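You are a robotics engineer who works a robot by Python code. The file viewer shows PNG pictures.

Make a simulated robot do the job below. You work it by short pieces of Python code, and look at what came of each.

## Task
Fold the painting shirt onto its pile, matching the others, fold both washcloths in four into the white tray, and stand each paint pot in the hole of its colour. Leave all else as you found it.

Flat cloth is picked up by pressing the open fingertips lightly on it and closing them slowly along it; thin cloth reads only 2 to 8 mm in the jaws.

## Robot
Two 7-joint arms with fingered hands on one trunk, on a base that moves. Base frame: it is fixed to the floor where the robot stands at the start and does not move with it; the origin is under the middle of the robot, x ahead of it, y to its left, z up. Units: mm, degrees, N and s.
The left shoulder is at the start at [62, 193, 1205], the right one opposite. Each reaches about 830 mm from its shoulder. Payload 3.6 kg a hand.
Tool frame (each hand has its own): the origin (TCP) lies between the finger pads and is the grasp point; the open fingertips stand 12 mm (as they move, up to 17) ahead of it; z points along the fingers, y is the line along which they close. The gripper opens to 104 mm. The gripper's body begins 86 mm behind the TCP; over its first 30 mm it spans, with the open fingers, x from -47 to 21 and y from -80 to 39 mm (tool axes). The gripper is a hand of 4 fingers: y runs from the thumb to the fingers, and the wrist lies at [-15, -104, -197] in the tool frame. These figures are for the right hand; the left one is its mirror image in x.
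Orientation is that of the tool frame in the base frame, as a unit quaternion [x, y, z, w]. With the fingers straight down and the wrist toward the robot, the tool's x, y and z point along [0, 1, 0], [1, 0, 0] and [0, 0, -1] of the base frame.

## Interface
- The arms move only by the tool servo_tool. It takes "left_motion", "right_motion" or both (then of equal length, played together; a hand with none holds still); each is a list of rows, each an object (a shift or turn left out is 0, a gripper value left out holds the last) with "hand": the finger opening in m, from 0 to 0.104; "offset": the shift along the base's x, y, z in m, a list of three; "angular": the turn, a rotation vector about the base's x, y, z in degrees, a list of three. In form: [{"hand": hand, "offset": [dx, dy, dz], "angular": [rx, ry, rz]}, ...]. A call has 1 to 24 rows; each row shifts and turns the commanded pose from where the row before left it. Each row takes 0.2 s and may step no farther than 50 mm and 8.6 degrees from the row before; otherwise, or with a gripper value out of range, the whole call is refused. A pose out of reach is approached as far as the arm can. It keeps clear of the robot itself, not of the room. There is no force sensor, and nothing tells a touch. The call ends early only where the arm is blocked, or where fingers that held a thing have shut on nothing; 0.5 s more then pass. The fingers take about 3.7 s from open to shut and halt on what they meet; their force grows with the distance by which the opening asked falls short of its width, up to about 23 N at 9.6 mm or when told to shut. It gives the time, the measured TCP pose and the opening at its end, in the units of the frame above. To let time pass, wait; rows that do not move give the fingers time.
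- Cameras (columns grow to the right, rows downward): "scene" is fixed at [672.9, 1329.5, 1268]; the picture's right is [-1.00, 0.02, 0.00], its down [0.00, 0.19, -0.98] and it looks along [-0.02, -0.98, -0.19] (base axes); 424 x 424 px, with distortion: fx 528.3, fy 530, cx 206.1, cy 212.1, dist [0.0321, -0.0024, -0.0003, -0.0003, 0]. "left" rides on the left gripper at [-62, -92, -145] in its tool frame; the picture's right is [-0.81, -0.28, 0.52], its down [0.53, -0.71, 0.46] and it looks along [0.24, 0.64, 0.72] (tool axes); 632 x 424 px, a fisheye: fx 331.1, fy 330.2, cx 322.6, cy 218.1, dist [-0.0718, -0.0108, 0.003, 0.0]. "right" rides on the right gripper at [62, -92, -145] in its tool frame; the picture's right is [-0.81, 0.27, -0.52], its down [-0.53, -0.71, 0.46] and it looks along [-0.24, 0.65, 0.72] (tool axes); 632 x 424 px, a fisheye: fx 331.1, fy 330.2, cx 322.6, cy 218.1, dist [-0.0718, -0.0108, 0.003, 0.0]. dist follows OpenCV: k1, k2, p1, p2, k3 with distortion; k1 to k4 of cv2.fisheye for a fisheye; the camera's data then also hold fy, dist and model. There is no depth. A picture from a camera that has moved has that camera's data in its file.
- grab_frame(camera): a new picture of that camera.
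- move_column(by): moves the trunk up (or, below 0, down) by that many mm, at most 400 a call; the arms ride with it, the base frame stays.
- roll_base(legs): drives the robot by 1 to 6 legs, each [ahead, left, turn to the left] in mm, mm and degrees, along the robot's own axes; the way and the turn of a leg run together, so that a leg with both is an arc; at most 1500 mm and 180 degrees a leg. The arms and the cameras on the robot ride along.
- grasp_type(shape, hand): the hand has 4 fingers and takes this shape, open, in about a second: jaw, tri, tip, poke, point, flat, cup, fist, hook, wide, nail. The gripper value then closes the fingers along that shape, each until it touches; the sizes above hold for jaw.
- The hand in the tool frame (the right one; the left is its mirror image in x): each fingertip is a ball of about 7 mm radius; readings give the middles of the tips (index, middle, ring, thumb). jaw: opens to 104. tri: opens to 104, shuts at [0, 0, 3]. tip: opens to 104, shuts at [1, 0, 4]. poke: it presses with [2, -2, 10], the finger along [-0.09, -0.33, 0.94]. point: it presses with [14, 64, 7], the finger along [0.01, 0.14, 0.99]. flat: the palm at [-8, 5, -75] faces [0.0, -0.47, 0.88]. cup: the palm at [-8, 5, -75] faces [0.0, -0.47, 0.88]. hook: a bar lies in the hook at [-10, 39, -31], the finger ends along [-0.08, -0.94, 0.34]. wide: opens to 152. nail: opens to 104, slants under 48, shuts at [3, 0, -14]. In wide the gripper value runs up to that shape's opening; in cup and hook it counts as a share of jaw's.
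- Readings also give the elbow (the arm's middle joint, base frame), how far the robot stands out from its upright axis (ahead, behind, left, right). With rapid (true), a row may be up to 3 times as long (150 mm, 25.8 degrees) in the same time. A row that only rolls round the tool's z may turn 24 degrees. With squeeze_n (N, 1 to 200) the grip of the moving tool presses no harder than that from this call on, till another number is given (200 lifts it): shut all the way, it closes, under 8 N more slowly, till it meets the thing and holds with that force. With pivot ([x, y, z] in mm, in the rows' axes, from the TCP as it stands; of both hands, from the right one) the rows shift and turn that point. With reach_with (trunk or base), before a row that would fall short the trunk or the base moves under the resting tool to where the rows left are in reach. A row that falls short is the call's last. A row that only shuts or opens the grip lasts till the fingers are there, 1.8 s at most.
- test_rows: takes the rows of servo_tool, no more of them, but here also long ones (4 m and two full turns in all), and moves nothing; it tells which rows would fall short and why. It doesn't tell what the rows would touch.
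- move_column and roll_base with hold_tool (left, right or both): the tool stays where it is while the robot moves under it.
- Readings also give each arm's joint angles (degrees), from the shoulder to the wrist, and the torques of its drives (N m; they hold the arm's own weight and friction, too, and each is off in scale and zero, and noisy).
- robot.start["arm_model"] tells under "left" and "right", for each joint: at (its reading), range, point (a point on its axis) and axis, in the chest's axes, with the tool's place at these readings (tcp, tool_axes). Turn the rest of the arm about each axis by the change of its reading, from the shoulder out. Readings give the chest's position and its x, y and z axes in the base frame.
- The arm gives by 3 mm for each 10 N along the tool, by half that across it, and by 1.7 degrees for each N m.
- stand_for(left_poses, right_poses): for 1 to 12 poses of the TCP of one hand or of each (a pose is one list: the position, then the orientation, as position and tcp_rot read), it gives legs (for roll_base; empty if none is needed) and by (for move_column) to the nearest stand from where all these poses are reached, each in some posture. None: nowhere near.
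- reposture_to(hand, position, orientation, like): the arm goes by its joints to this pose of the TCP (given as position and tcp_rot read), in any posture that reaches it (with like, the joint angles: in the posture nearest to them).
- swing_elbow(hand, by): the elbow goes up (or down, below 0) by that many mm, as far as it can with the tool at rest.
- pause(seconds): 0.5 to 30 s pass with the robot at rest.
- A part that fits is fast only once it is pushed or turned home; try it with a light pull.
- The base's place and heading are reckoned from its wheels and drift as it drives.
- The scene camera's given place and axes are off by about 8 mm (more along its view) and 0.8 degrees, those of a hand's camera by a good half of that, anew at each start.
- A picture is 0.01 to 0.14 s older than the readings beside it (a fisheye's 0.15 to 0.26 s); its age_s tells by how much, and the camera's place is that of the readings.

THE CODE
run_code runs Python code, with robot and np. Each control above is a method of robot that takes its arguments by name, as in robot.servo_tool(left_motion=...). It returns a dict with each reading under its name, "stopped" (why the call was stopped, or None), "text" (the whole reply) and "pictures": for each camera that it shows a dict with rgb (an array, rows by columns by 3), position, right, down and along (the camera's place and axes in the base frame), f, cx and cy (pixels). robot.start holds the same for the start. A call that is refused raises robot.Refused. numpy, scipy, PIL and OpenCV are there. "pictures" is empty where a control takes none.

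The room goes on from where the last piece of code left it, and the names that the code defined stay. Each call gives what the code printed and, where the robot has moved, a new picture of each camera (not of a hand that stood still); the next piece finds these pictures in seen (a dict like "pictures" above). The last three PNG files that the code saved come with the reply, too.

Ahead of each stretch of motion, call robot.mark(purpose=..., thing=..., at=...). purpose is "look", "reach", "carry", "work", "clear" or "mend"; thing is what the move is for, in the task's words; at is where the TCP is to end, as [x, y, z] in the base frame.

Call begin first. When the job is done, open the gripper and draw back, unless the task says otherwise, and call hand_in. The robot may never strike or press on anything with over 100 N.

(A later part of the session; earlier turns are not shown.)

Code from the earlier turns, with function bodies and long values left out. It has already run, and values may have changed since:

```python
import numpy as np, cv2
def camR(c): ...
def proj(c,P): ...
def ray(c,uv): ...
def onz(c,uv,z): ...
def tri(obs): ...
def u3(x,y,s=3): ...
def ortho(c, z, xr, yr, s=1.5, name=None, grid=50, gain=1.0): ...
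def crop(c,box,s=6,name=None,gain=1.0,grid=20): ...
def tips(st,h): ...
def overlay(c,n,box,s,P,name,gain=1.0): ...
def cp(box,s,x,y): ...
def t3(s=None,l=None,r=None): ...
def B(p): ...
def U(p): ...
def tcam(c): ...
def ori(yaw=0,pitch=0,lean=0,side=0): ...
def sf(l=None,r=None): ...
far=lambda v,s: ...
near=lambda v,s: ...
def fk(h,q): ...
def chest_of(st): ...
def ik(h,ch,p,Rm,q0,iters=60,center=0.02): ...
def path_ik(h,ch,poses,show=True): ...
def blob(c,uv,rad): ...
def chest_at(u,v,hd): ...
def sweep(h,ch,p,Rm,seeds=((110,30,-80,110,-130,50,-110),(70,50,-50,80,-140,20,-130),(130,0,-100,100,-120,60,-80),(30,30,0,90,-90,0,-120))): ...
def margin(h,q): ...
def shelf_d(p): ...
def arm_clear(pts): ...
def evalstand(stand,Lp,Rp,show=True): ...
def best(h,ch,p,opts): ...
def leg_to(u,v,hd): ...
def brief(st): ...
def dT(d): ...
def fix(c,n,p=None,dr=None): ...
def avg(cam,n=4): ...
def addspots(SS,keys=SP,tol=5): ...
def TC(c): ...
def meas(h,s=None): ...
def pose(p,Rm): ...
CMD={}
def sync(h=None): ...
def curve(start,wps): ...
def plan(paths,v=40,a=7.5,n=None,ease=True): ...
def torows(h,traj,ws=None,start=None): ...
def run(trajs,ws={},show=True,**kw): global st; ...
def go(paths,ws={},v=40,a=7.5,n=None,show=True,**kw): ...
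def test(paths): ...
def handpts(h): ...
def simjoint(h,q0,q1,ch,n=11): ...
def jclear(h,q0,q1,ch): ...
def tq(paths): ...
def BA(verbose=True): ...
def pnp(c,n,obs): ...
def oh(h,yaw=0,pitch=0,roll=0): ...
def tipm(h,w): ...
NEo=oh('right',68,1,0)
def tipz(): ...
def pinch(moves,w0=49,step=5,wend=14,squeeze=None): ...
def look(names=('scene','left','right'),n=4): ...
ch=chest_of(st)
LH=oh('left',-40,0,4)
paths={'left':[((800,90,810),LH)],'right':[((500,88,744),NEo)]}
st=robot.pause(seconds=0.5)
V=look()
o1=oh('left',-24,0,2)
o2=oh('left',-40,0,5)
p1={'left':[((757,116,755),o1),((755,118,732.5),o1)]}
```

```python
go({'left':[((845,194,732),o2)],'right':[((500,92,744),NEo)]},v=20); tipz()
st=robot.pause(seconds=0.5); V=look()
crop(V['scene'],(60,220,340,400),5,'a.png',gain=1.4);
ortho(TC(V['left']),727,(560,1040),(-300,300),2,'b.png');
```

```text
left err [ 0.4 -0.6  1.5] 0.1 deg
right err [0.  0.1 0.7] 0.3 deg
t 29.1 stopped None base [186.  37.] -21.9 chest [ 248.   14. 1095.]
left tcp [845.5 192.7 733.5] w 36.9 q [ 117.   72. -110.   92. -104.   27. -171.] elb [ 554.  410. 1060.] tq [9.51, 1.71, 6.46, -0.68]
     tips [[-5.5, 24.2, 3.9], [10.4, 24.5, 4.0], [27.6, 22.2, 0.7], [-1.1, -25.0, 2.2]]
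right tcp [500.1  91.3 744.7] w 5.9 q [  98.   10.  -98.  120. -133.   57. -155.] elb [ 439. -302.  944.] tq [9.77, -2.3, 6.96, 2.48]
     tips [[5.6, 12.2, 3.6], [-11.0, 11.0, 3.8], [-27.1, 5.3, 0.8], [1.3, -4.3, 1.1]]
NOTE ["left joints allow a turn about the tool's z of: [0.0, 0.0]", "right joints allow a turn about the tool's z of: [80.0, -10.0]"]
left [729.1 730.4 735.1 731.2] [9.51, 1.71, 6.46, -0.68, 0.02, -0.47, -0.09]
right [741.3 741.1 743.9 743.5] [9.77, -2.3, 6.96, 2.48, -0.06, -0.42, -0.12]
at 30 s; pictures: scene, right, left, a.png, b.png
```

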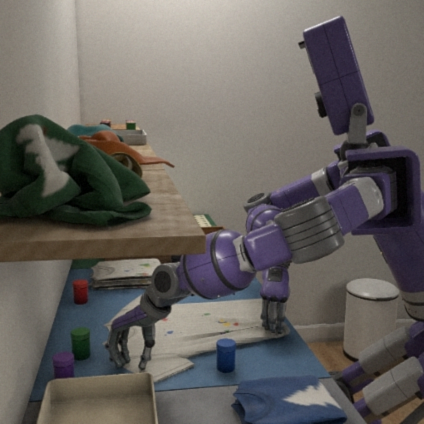

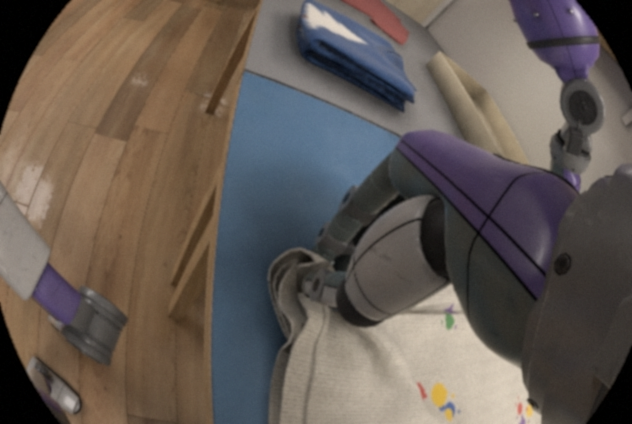

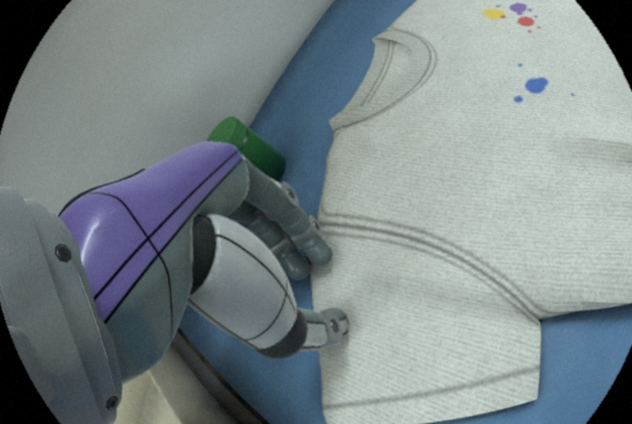

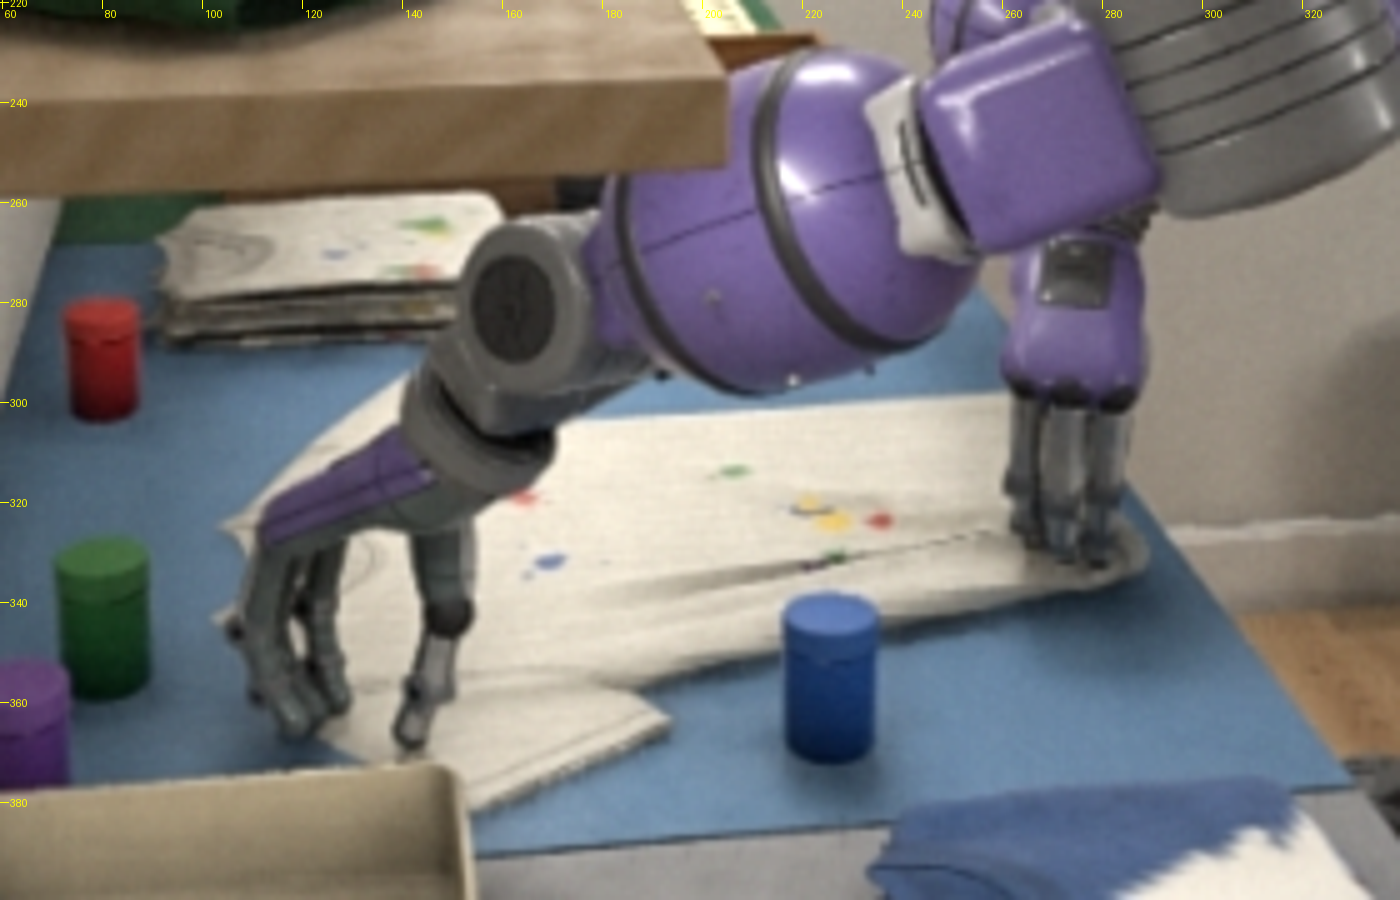

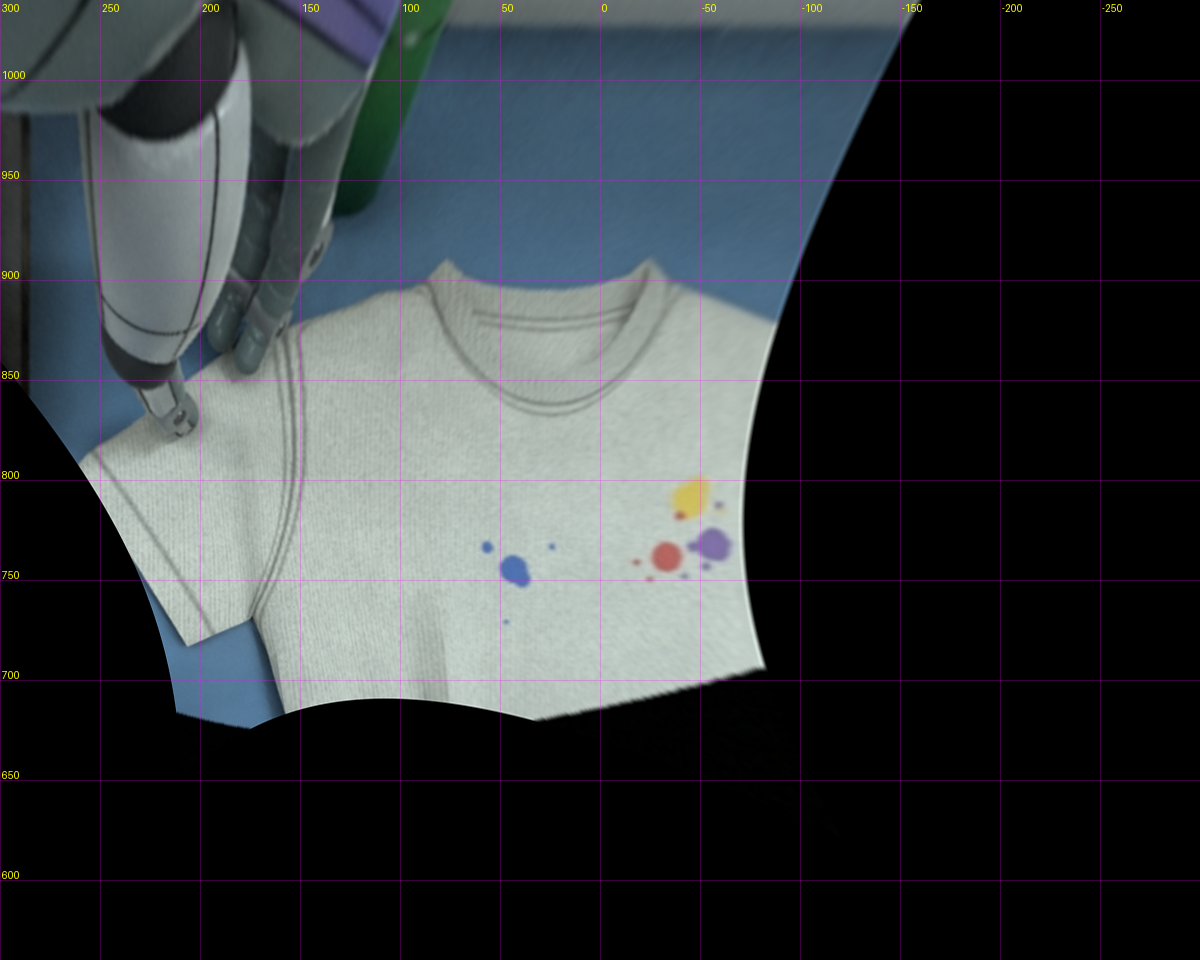

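```python
FARo=oh('left',-44,1.5,3)
p1={'left':[((846,185,748),o2),((850,115,748),FARo),((850,106,731.5),FARo)]}
FARt=oh('left',-50,14,16)
print(tq({'left':p1['left']+[((845,84,731.5),FARo),((842,-42,895),FARt),((845,100,745),FARo)]}))
robot.mark(purpose="mend",thing="painting shirt",at=pose((850,106,732),FARo)[:3])
tr=plan(p1,v=18,a=6); n=len(tr['left'])
run(tr,{'left':[None]+[58]*(n-1)}); tipz()
```

```text
['every row is in reach']
left err [ 0.7 -0.6  2. ] 0.2 deg
t 31.5 stopped None base [186.  37.] -21.9 chest [ 248.   14. 1095.]
left tcp [850.8 104.7 733.5] w 56.8 q [ 117.   62. -110.   90. -108.   27. -163.] elb [ 590.  367. 1055.] tq [11.46, 0.75, 6.02, 0.21]
     tips [[-5.6, 36.2, 4.1], [10.7, 36.3, 4.1], [28.7, 36.0, -0.7], [-0.2, -38.0, 2.7]]
right tcp [499.9  91.3 744.7] w 5.9 q [  98.   10.  -98.  120. -133.   57. -155.] elb [ 439. -302.  944.] tq [9.76, -2.35, 7.25, 2.12]
     tips [[5.6, 12.2, 3.6], [-11.0, 11.0, 3.8], [-27.1, 5.3, 0.8], [1.3, -4.3, 1.1]]
NOTE ["left joints allow a turn about the tool's z of: [0.0, 0.0]"]
left [730.  730.8 736.5 729.9] [11.46, 0.75, 6.02, 0.21, 0.03, -0.57, 0.01]
right [741.3 741.1 743.9 743.5] [9.76, -2.35, 7.25, 2.12, -0.26, -0.5, -0.17]
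at 31 s; pictures: scene, left
```

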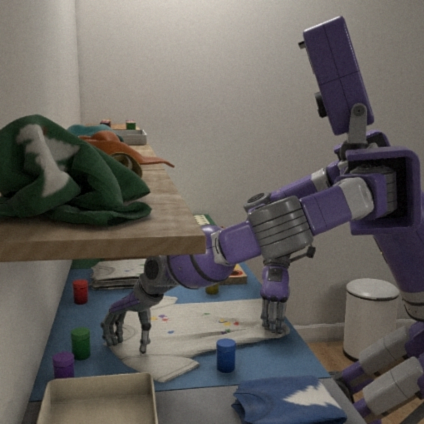

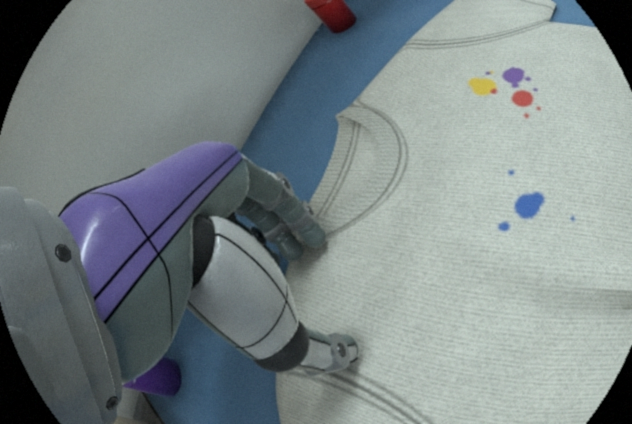

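```python
robot.mark(purpose="work",thing="painting shirt",at=pose((847,86,732),FARo)[:3])
ws=[52,47,42,37,32,27,22,17,12,0,0,0]; p,r=CMD['left']; q,rq=CMD['right']
f=[min(1,(57-max(w,6))/51) for w in ws]
run({'left':[(p+np.array([-3,-20,0])*x,r) for x in f],'right':[(q+np.array([22,-4,0])*x,rq) for x in f]},{'left':ws}); tipz()
```

```text
left err [-0.  -0.1  1. ] 0.2 deg
right err [-0.2 -0.3  0.4] 0.3 deg
t 34.3 stopped None base [186.  37.] -21.9 chest [ 248.   14. 1095.]
left tcp [847.1  85.1 732.5] w 8.4 q [ 117.   60. -109.   90. -112.   28. -158.] elb [ 596.  358. 1052.] tq [12.67, 1.84, 6.28, 0.27]
     tips [[-6.4, 10.9, 2.9], [11.7, 10.4, 3.1], [27.7, 8.8, 1.6], [-1.7, -2.1, 0.2]]
right tcp [521.9  86.8 744.4] w 5.9 q [  99.   10.  -97.  116. -129.   54. -159.] elb [ 443. -303.  951.] tq [10.32, -2.54, 7.36, 2.08]
     tips [[5.6, 12.2, 3.6], [-11.0, 11.0, 3.8], [-27.1, 5.3, 0.8], [1.3, -4.3, 1.1]]
NOTE ["left joints allow a turn about the tool's z of: [0.0, -160.0]", "right joints allow a turn about the tool's z of: [110.0, -10.0]"]
left [729.5 730.2 732.5 732.2] [12.67, 1.84, 6.28, 0.27, 0.11, -0.41, -0.08]
right [741.  740.8 743.6 743.2] [10.32, -2.54, 7.36, 2.08, -0.33, -0.45, -0.14]
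at 34 s; pictures: scene, right, left
```

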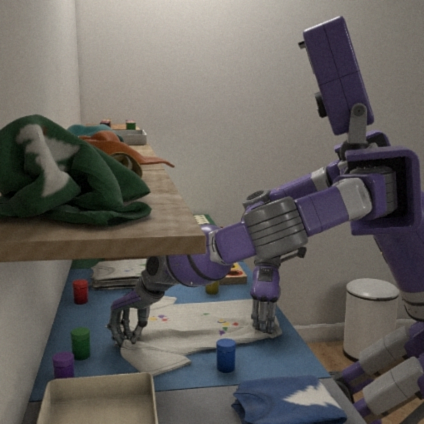

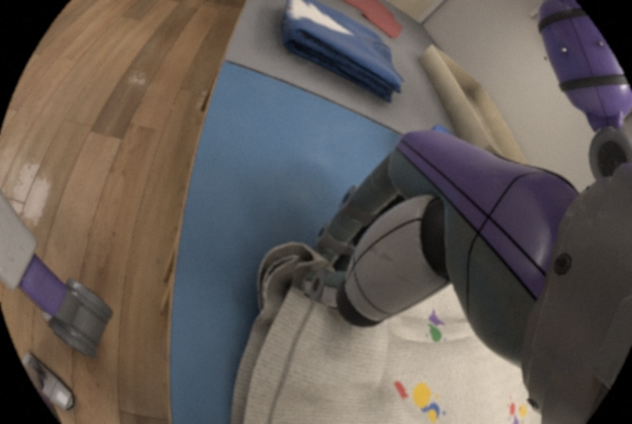

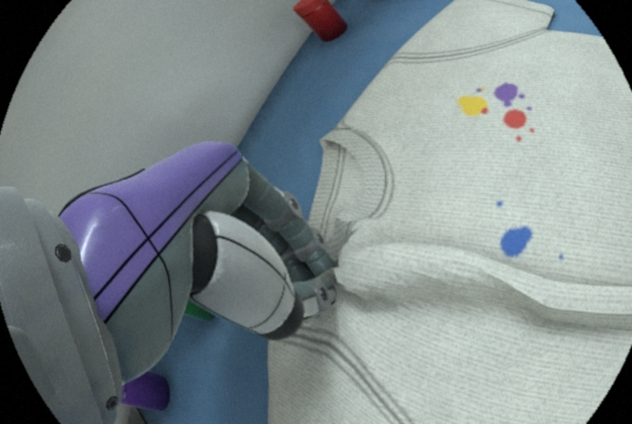

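```python
FARt=oh('left',-48,16,16); NEt=oh('right',58,0,-10)
def wrist(h,p,R): return np.array(p)+R@np.array([-15 if h=='right' else 15,-104,-197])
print(wrist('left',(845,-42,900),FARt), shelf_d(wrist('left',(845,-42,900),FARt)))
paths={'left':[((846,62,780),oh('left',-45,4,5)),((845,-42,897),FARt)],'right':[((520,62,783),oh('right',66,1,-2)),((520,-42,897),NEt)]}
print(tq(paths))
robot.mark(purpose="work",thing="painting shirt",at=pose((845,-42,897),FARt)[:3])
go(paths,v=22)
st=robot.pause(seconds=0.5); V=look()
crop(V['scene'],(60,220,340,400),5,'a.png',gain=1.4);
```

```text
[ 712.8   45.2 1057.3] 100.35376026199668
['every row is in reach']
left err [-0.2 -0.3  0.9] 0.2 deg
right err [-0.2  0.3  0.6] 0.4 deg
t 37.0 stopped None base [186.  37.] -21.9 chest [ 248.   14. 1096.]
left tcp [845.  -43.1 897.9] w 8.0 q [ 126.   52.  -99.  107. -140.   50. -132.] elb [ 621.  317. 1090.] tq [14.39, -0.32, 7.79, -0.55]
     tips [[-3.6, 10.6, 3.1], [11.0, 9.6, 3.6], [27.5, 8.2, 1.2], [0.5, -1.7, 0.3]]
right tcp [520.  -42.5 897.6] w 5.7 q [ 114.   35.  -79.  128.  -92.   60. -164.] elb [ 382. -416. 1045.] tq [11.01, -0.76, 7.43, -0.2]
     tips [[5.6, 12.2, 3.6], [-11.0, 11.0, 3.8], [-27.1, 5.3, 0.8], [1.3, -4.3, 1.1]]
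NOTE ["left joints allow a turn about the tool's z of: [20.0, -330.0]", "right joints allow a turn about the tool's z of: [360.0, 0.0]"]
at 38 s; pictures: scene, right, left, a.png
```

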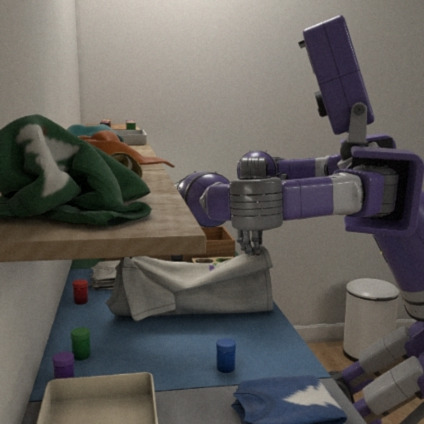

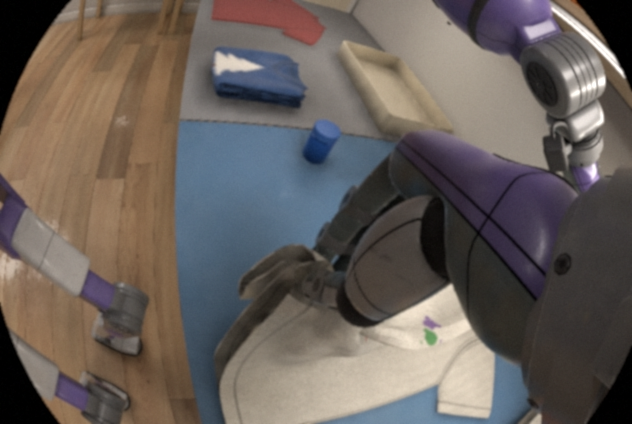

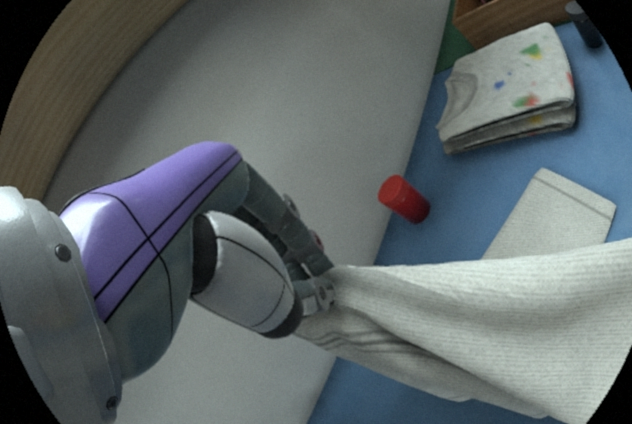

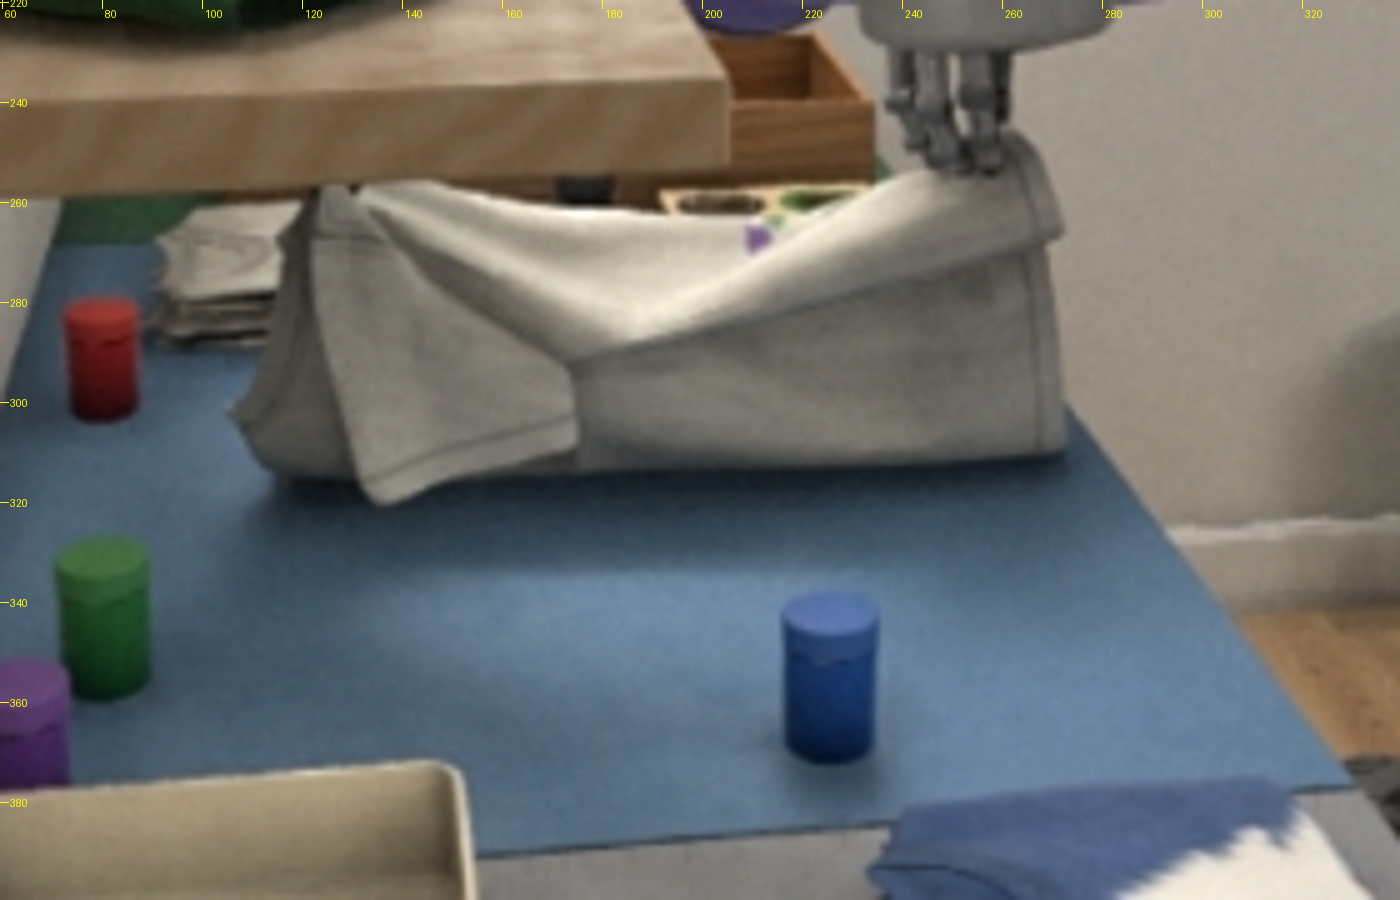

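```python
FARe=oh('left',-52,25,8); NEe=oh('right',72,-20,0)
paths={'left':[((848,0,868),FARt),((849,46,828),oh('left',-50,19,13)),((849,86,782),oh('left',-51,22,10)),((849,114,745),FARe)],
       'right':[((516,0,868),oh('right',61,-3,-8)),((515,46,828),oh('right',65,-8,-5)),((515,86,782),oh('right',69,-14,-2)),((515,114,745),NEe)]}
print(tq(paths))
robot.mark(purpose="work",thing="painting shirt",at=pose((849,114,745),FARe)[:3])
go(paths,v=22)
st=robot.pause(seconds=0.5); V=look()
crop(V['scene'],(60,220,340,400),5,'a.png',gain=1.4);
```

```text
['every row is in reach']
left err [ 0.3 -0.1  0.4] 0.3 deg
right err [-0.5 -0.5  0.6] 0.2 deg
t 40.4 stopped None base [186.  37.] -21.9 chest [ 248.   14. 1096.]
left tcp [849.4 113.2 745.4] w 8.0 q [  86.   72.  -81.   95. -159.    3. -133.] elb [ 536.  416. 1012.] tq [10.46, 6.79, 6.8, 1.03]
     tips [[-3.6, 10.6, 3.1], [11.0, 9.6, 3.6], [27.5, 8.2, 1.2], [0.5, -1.7, 0.3]]
right tcp [514.6 112.7 745.6] w 4.8 q [ 103.   -8.  -97.  100. -115.   74. -163.] elb [ 483. -208.  976.] tq [10.77, -3.04, 7.69, 1.44]
     tips [[4.5, 11.1, 4.6], [-11.1, 10.2, 4.1], [-26.9, 5.0, 1.4], [0.8, -5.5, 1.0]]
NOTE ["left joints allow a turn about the tool's z of: [0.0, 0.0]", "right joints allow a turn about the tool's z of: [70.0, 0.0]"]
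at 41 s; pictures: scene, right, left, a.png
```

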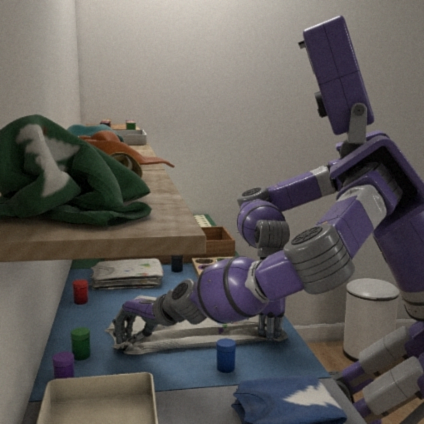

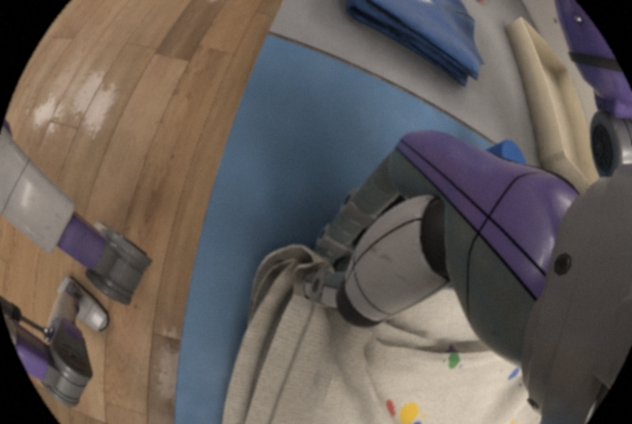

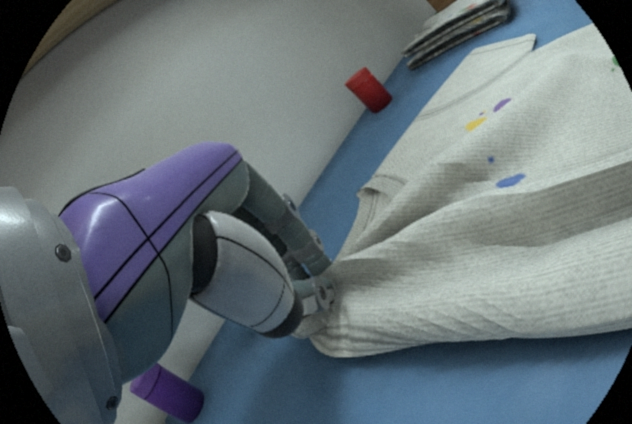

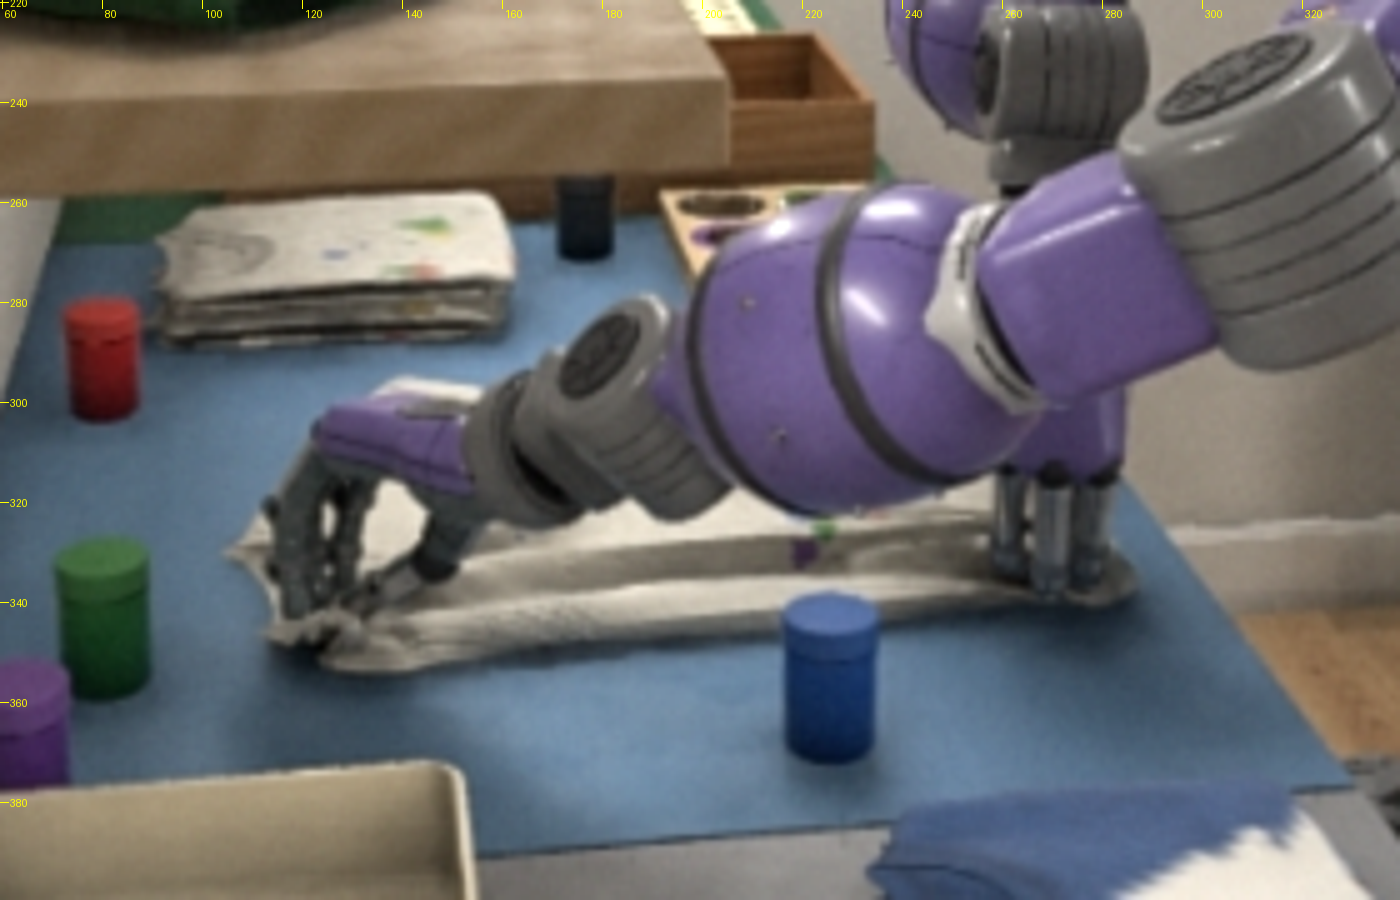

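```python
robot.mark(purpose="clear",thing="painting shirt",at=pose((845,112,780),FARe)[:3])
def release(hands,w=28,up=8,n=4,d=None):
    tr={h:[(CMD[h][0]+np.array([0,0,up*max(0,i-1)/(n-2)])+(0 if d is None else np.array(d[h])*(i+1)/n),CMD[h][1]) for i in range(n)] for h in hands}
    return run(tr,{h:w for h in hands},show=False)
release(['left','right'],30,6,5)
FARo=oh('left',-55,1.5,3); NEo=oh('right',70,1,0)
paths={'left':[((846,112,790),oh('left',-52,18,8)),((845,-40,820),FARo)],'right':[((513,108,790),oh('right',72,-12,0)),((500,-40,820),NEo)]}
print(tq(paths))
robot.mark(purpose="reach",thing="painting shirt",at=pose((845,-40,820),FARo)[:3])
go(paths,{'left':58,'right':58},v=36)
st=robot.pause(seconds=0.5); V=look()
crop(V['scene'],(60,220,340,400),5,'a.png',gain=1.4);
ortho(TC(V['left']),728,(560,1040),(-300,300),2,'b.png');
ortho(TC(V['right']),728,(420,1000),(-300,320),1.8,'c.png',gain=1.3);
```

```text
['every row is in reach']
left err [-0.2 -0.6  0.4] 0.1 deg
right err [-0.4 -0.2  0.8] 0.2 deg
t 44.9 stopped None base [186.  38.] -21.9 chest [ 248.   15. 1096.]
left tcp [844.9 -41.3 820.4] w 56.6 q [ 132.   44. -115.   87.  -96.   33. -165.] elb [ 633.  280. 1107.] tq [15.46, -0.07, 7.1, -0.76]
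     tips [[-6.1, 36.0, 4.3], [10.9, 36.0, 4.3], [28.1, 36.2, 0.0], [0.0, -37.1, 3.5]]
right tcp [499.8 -41.  820.8] w 56.6 q [ 115.   36.  -97.  133. -108.   48. -172.] elb [ 378. -419. 1044.] tq [11.08, -0.66, 6.81, 0.55]
     tips [[5.9, 36.3, 4.6], [-11.1, 36.5, 4.3], [-27.0, 35.7, -0.6], [-0.5, -37.4, 2.8]]
NOTE ["left joints allow a turn about the tool's z of: [0.0, -150.0]", "right joints allow a turn about the tool's z of: [40.0, 0.0]"]
at 45 s; pictures: scene, right, left, a.png, b.png, c.png
```

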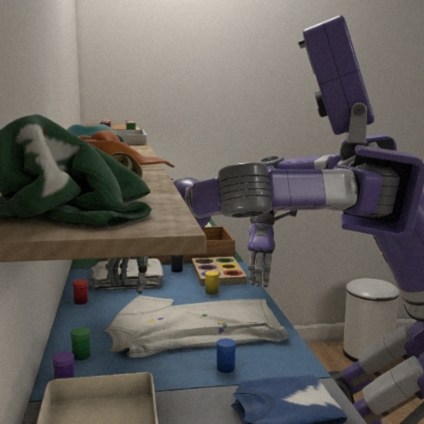

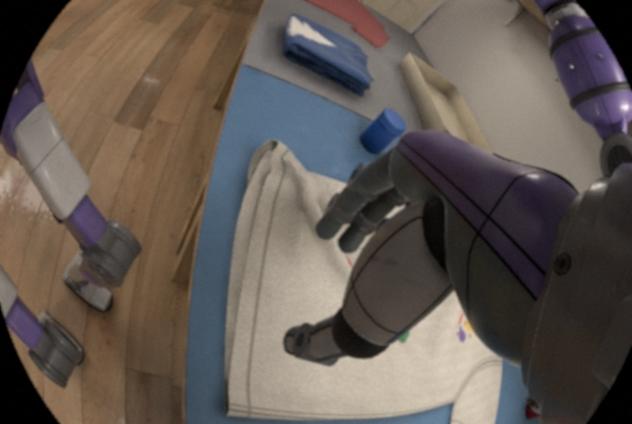

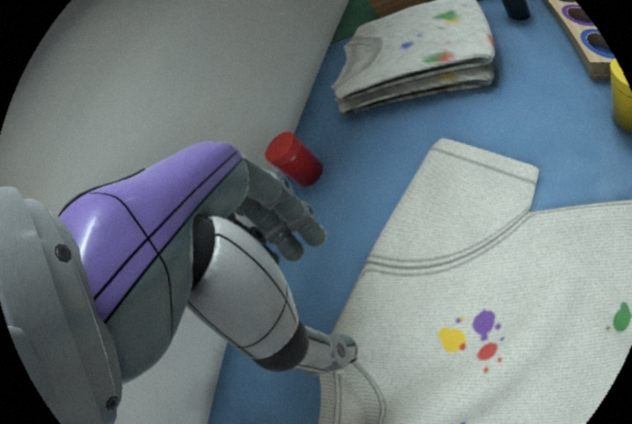

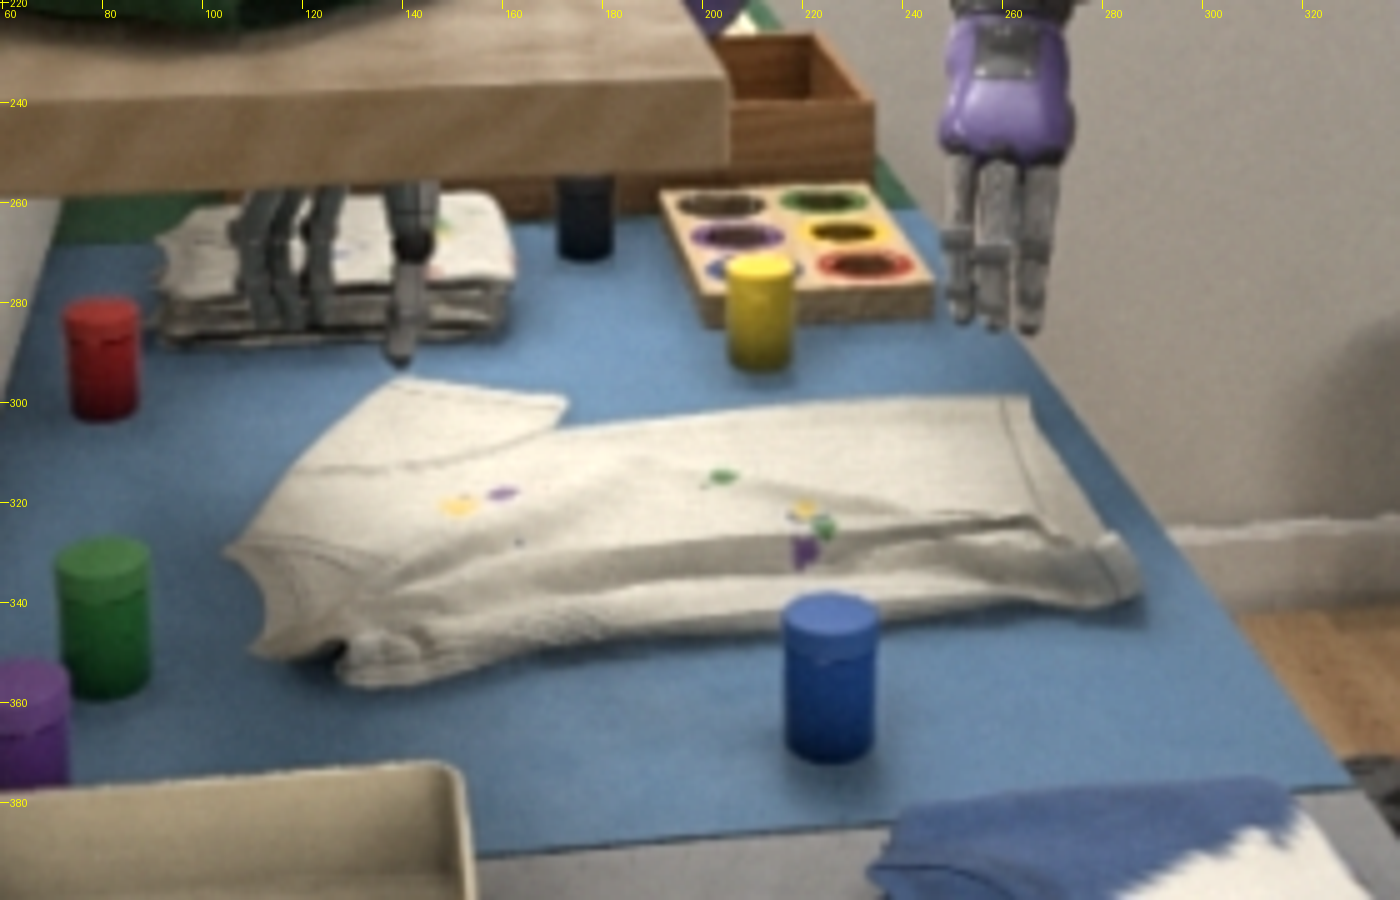

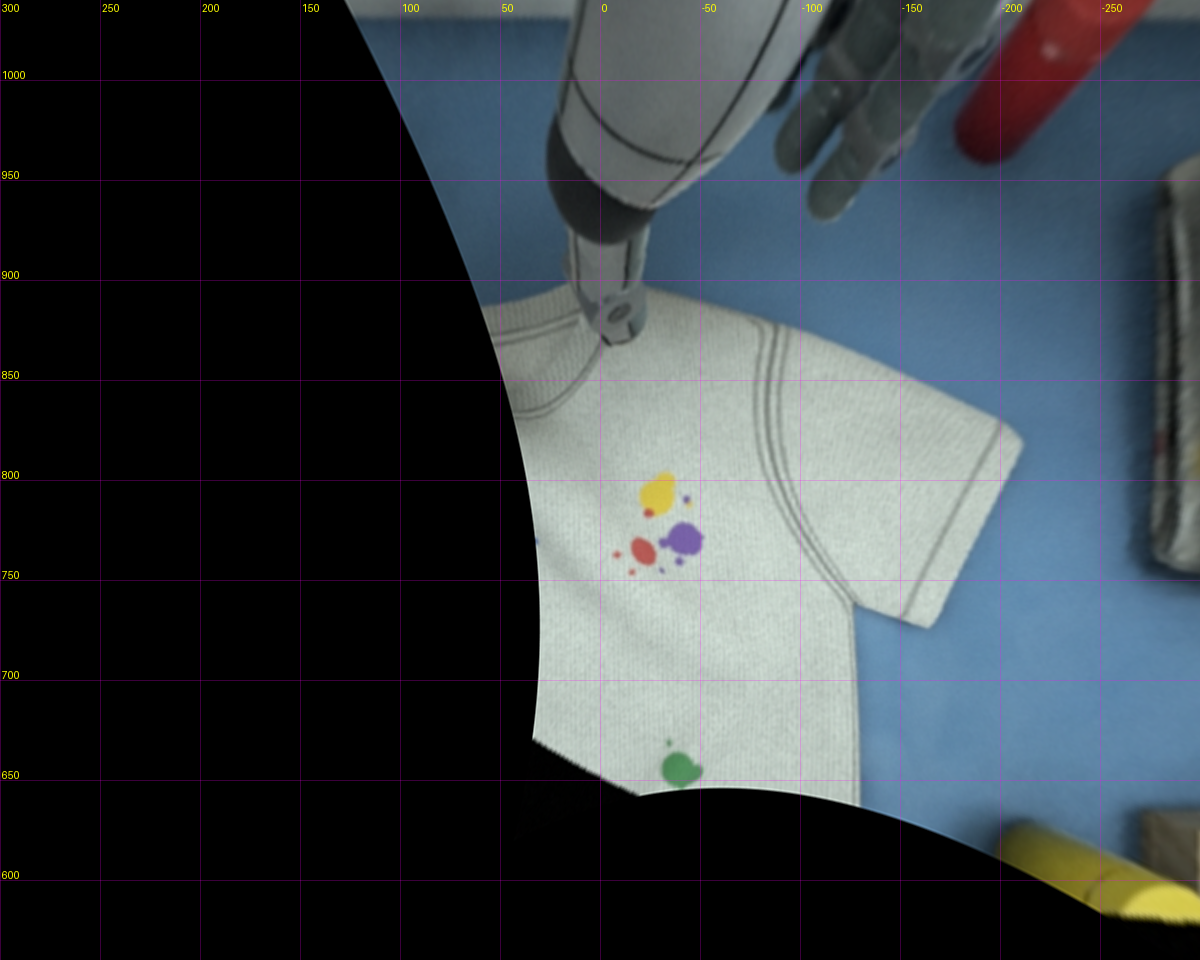

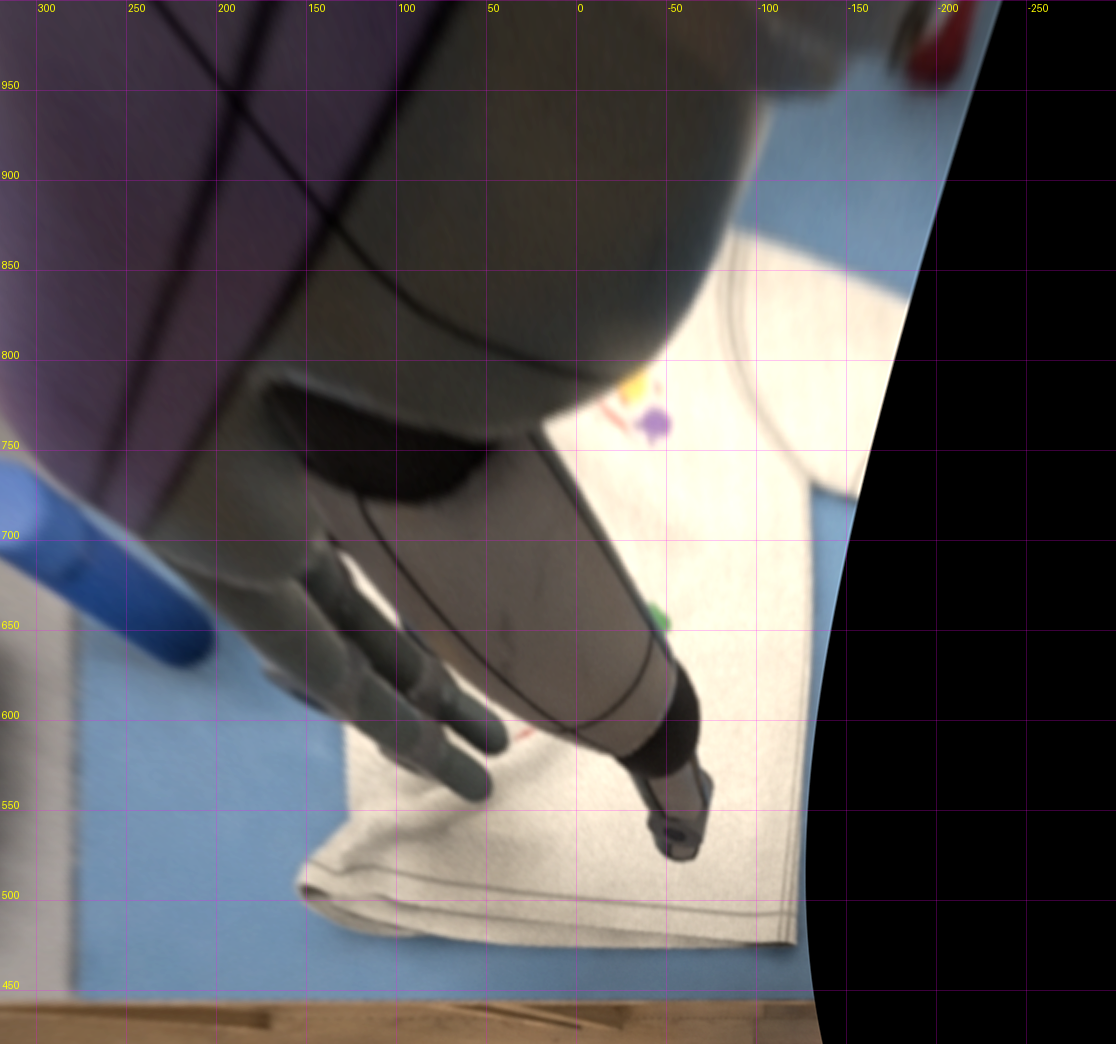

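```python
FARo=oh('left',-58,1.5,3); NEo=oh('right',70,1.5,0)
FARt=oh('left',-52,16,16); NEt=oh('right',62,0,-8)
paths={'left':[((842,-60,760),FARo),((842,-61,731.5),FARo)],'right':[((511,-58,760),NEo),((511,-59,731.5),NEo)]}
print(tq({'left':paths['left']+[((835,-35,731.5),FARo),((835,70,880),FARt),((835,-58,745),FARo)],'right':paths['right']+[((524,-35,731.5),NEo),((524,70,880),NEt),((524,-58,745),oh('right',72,20,0))]}))
robot.mark(purpose="reach",thing="painting shirt",at=pose((842,-61,732),FARo)[:3])
go(paths,v=20); tipz()
```

```text
['every row is in reach']
left err [ 0.2 -0.6  1.8] 0.2 deg
right err [-0.8 -0.1  2.1] 0.1 deg
t 46.9 stopped None base [186.  37.] -21.9 chest [ 247.   14. 1095.]
left tcp [842.3 -62.3 733.3] w 56.8 q [ 121.   37. -116.   78.  -98.   24. -168.] elb [ 642.  245. 1060.] tq [14.91, 0.06, 5.43, -0.74]
     tips [[-6.1, 36.0, 4.3], [10.9, 36.0, 4.3], [28.1, 36.2, 0.0], [1.0, -37.3, 2.8]]
right tcp [510.4 -59.9 733.6] w 56.8 q [ 122.   32. -122.  124. -117.   26. -170.] elb [ 395. -407. 1062.] tq [10.17, -0.82, 4.95, 0.94]
     tips [[5.9, 36.3, 4.6], [-11.1, 36.5, 4.3], [-27.0, 35.7, -0.6], [-1.2, -37.1, 3.1]]
NOTE ["left joints allow a turn about the tool's z of: [0.0, 0.0]", "right joints allow a turn about the tool's z of: [360.0, 0.0]"]
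left [729.6 730.5 735.7 729.6] [14.91, 0.06, 5.43, -0.74, 0.05, -0.44, 0.0]
right [729.9 730.2 735.  729.6] [10.17, -0.82, 4.95, 0.94, 0.01, -0.05, -0.14]
at 47 s; pictures: scene, right, left
```

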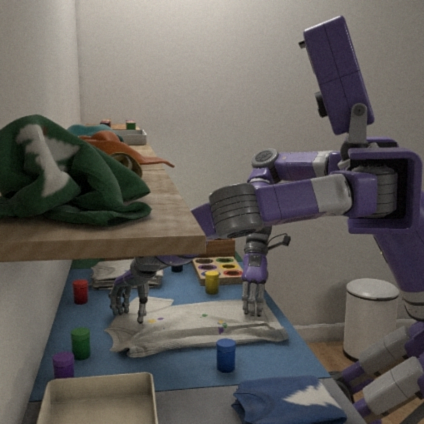

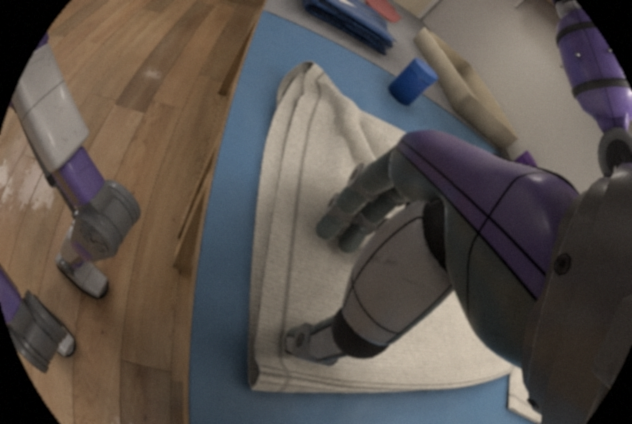

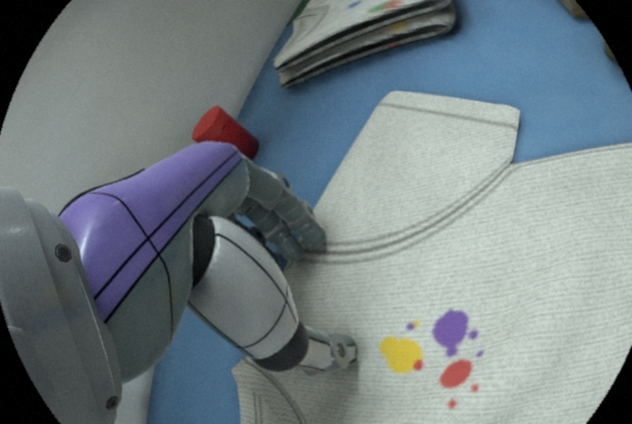

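```python
robot.mark(purpose="work",thing="painting shirt",at=pose((830,-37,732),FARo)[:3])
def pinch(moves,w0=57,**kw):
    ws=list(np.arange(w0-5,11,-5))+[0,0,0]; f=[min(1,(w0-max(w,6))/(w0-6)) for w in ws]
    return run({h:[(CMD[h][0]+np.array(d,float)*x,CMD[h][1]) for x in f] for h,d in moves.items()},{h:ws for h in moves},**kw)
pinch({'left':(-12,23,0),'right':(13,23,0)}); tipz()
```

```text
left err [ 0.4 -0.5  1.1] 0.1 deg
right err [-0.9 -0.5  1.4] 0.1 deg
t 49.8 stopped None base [186.  37.] -21.9 chest [ 248.   14. 1096.]
left tcp [830.6 -39.3 732.6] w 11.8 q [ 122.   42. -117.   84. -102.   24. -164.] elb [ 637.  270. 1064.] tq [14.76, 1.03, 5.77, -0.62]
     tips [[-5.5, 13.2, 2.9], [11.2, 12.2, 2.1], [27.7, 9.7, -0.7], [-1.4, -2.5, -1.4]]
right tcp [523.2 -37.3 732.9] w 7.2 q [ 122.   27. -120.  121. -118.   26. -166.] elb [ 415. -389. 1059.] tq [11.33, -0.14, 6.18, 1.0]
     tips [[6.4, 11.4, 4.4], [-11.1, 8.9, 2.5], [-26.2, 7.9, 0.6], [0.8, -1.2, -1.0]]
NOTE ["left joints allow a turn about the tool's z of: [0.0, 0.0]", "right joints allow a turn about the tool's z of: [100.0, 0.0]"]
left [729.8 731.4 735.  733.9] [14.76, 1.03, 5.77, -0.62, 0.11, -0.32, -0.07]
right [728.8 730.6 732.5 733.9] [11.33, -0.14, 6.18, 1.0, 0.04, -0.29, -0.16]
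at 50 s; pictures: scene, right, left
```

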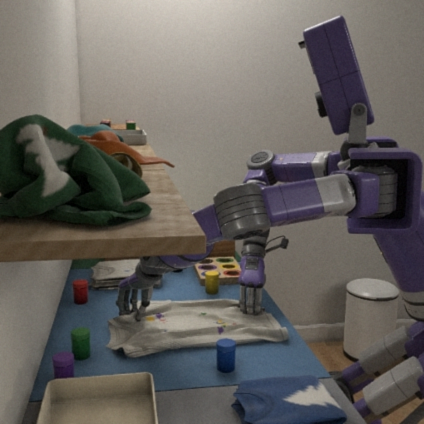

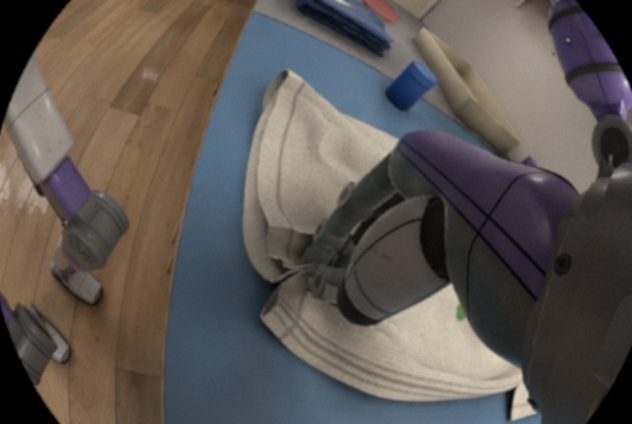

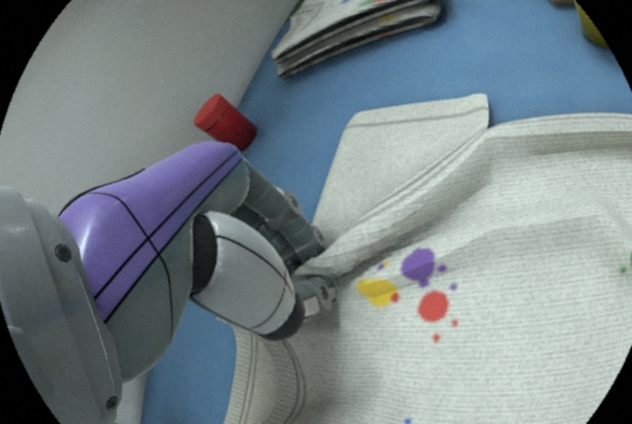

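```python
paths={'left':[((830,-18,785),oh('left',-57,5,6)),((830,20,838),oh('left',-54,11,11)),((830,72,882),FARt)],
       'right':[((524,-18,785),oh('right',68,1,-2)),((524,20,838),oh('right',65,1,-5)),((524,72,882),NEt)]}
print(tq(paths))
robot.mark(purpose="work",thing="painting shirt",at=pose((830,72,882),FARt)[:3])
go(paths,v=22)
st=robot.pause(seconds=0.5); V=look()
crop(V['scene'],(60,220,340,400),5,'a.png',gain=1.4);
```

```text
['every row is in reach']
left err [0.3 0.  0.1] 0.3 deg
right err [-0.9 -0.1  0.2] 0.5 deg
t 52.5 stopped None base [186.  37.] -21.9 chest [ 248.   14. 1096.]
left tcp [830.5  71.3 882.1] w 6.7 q [ 132.   73. -109.  115. -134.   35. -146.] elb [ 555.  410. 1093.] tq [10.45, -1.58, 7.96, 0.16]
     tips [[-5.0, 13.1, 4.0], [10.8, 9.7, 2.7], [28.2, 7.0, 0.0], [-0.8, -2.5, 0.1]]
right tcp [523.2  71.1 882.2] w 1.7 q [ 136.   12. -102.  122.  -98.   39. -146.] elb [ 461. -319. 1144.] tq [11.07, 0.33, 7.89, -1.2]
     tips [[9.7, 9.7, 4.5], [-12.0, 3.1, 0.9], [-26.8, 3.6, 0.2], [0.0, 3.8, -0.6]]
NOTE ["left joints allow a turn about the tool's z of: [10.0, -340.0]", "right joints allow a turn about the tool's z of: [110.0, -10.0]"]
at 55 s; pictures: scene, right, left, a.png
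```

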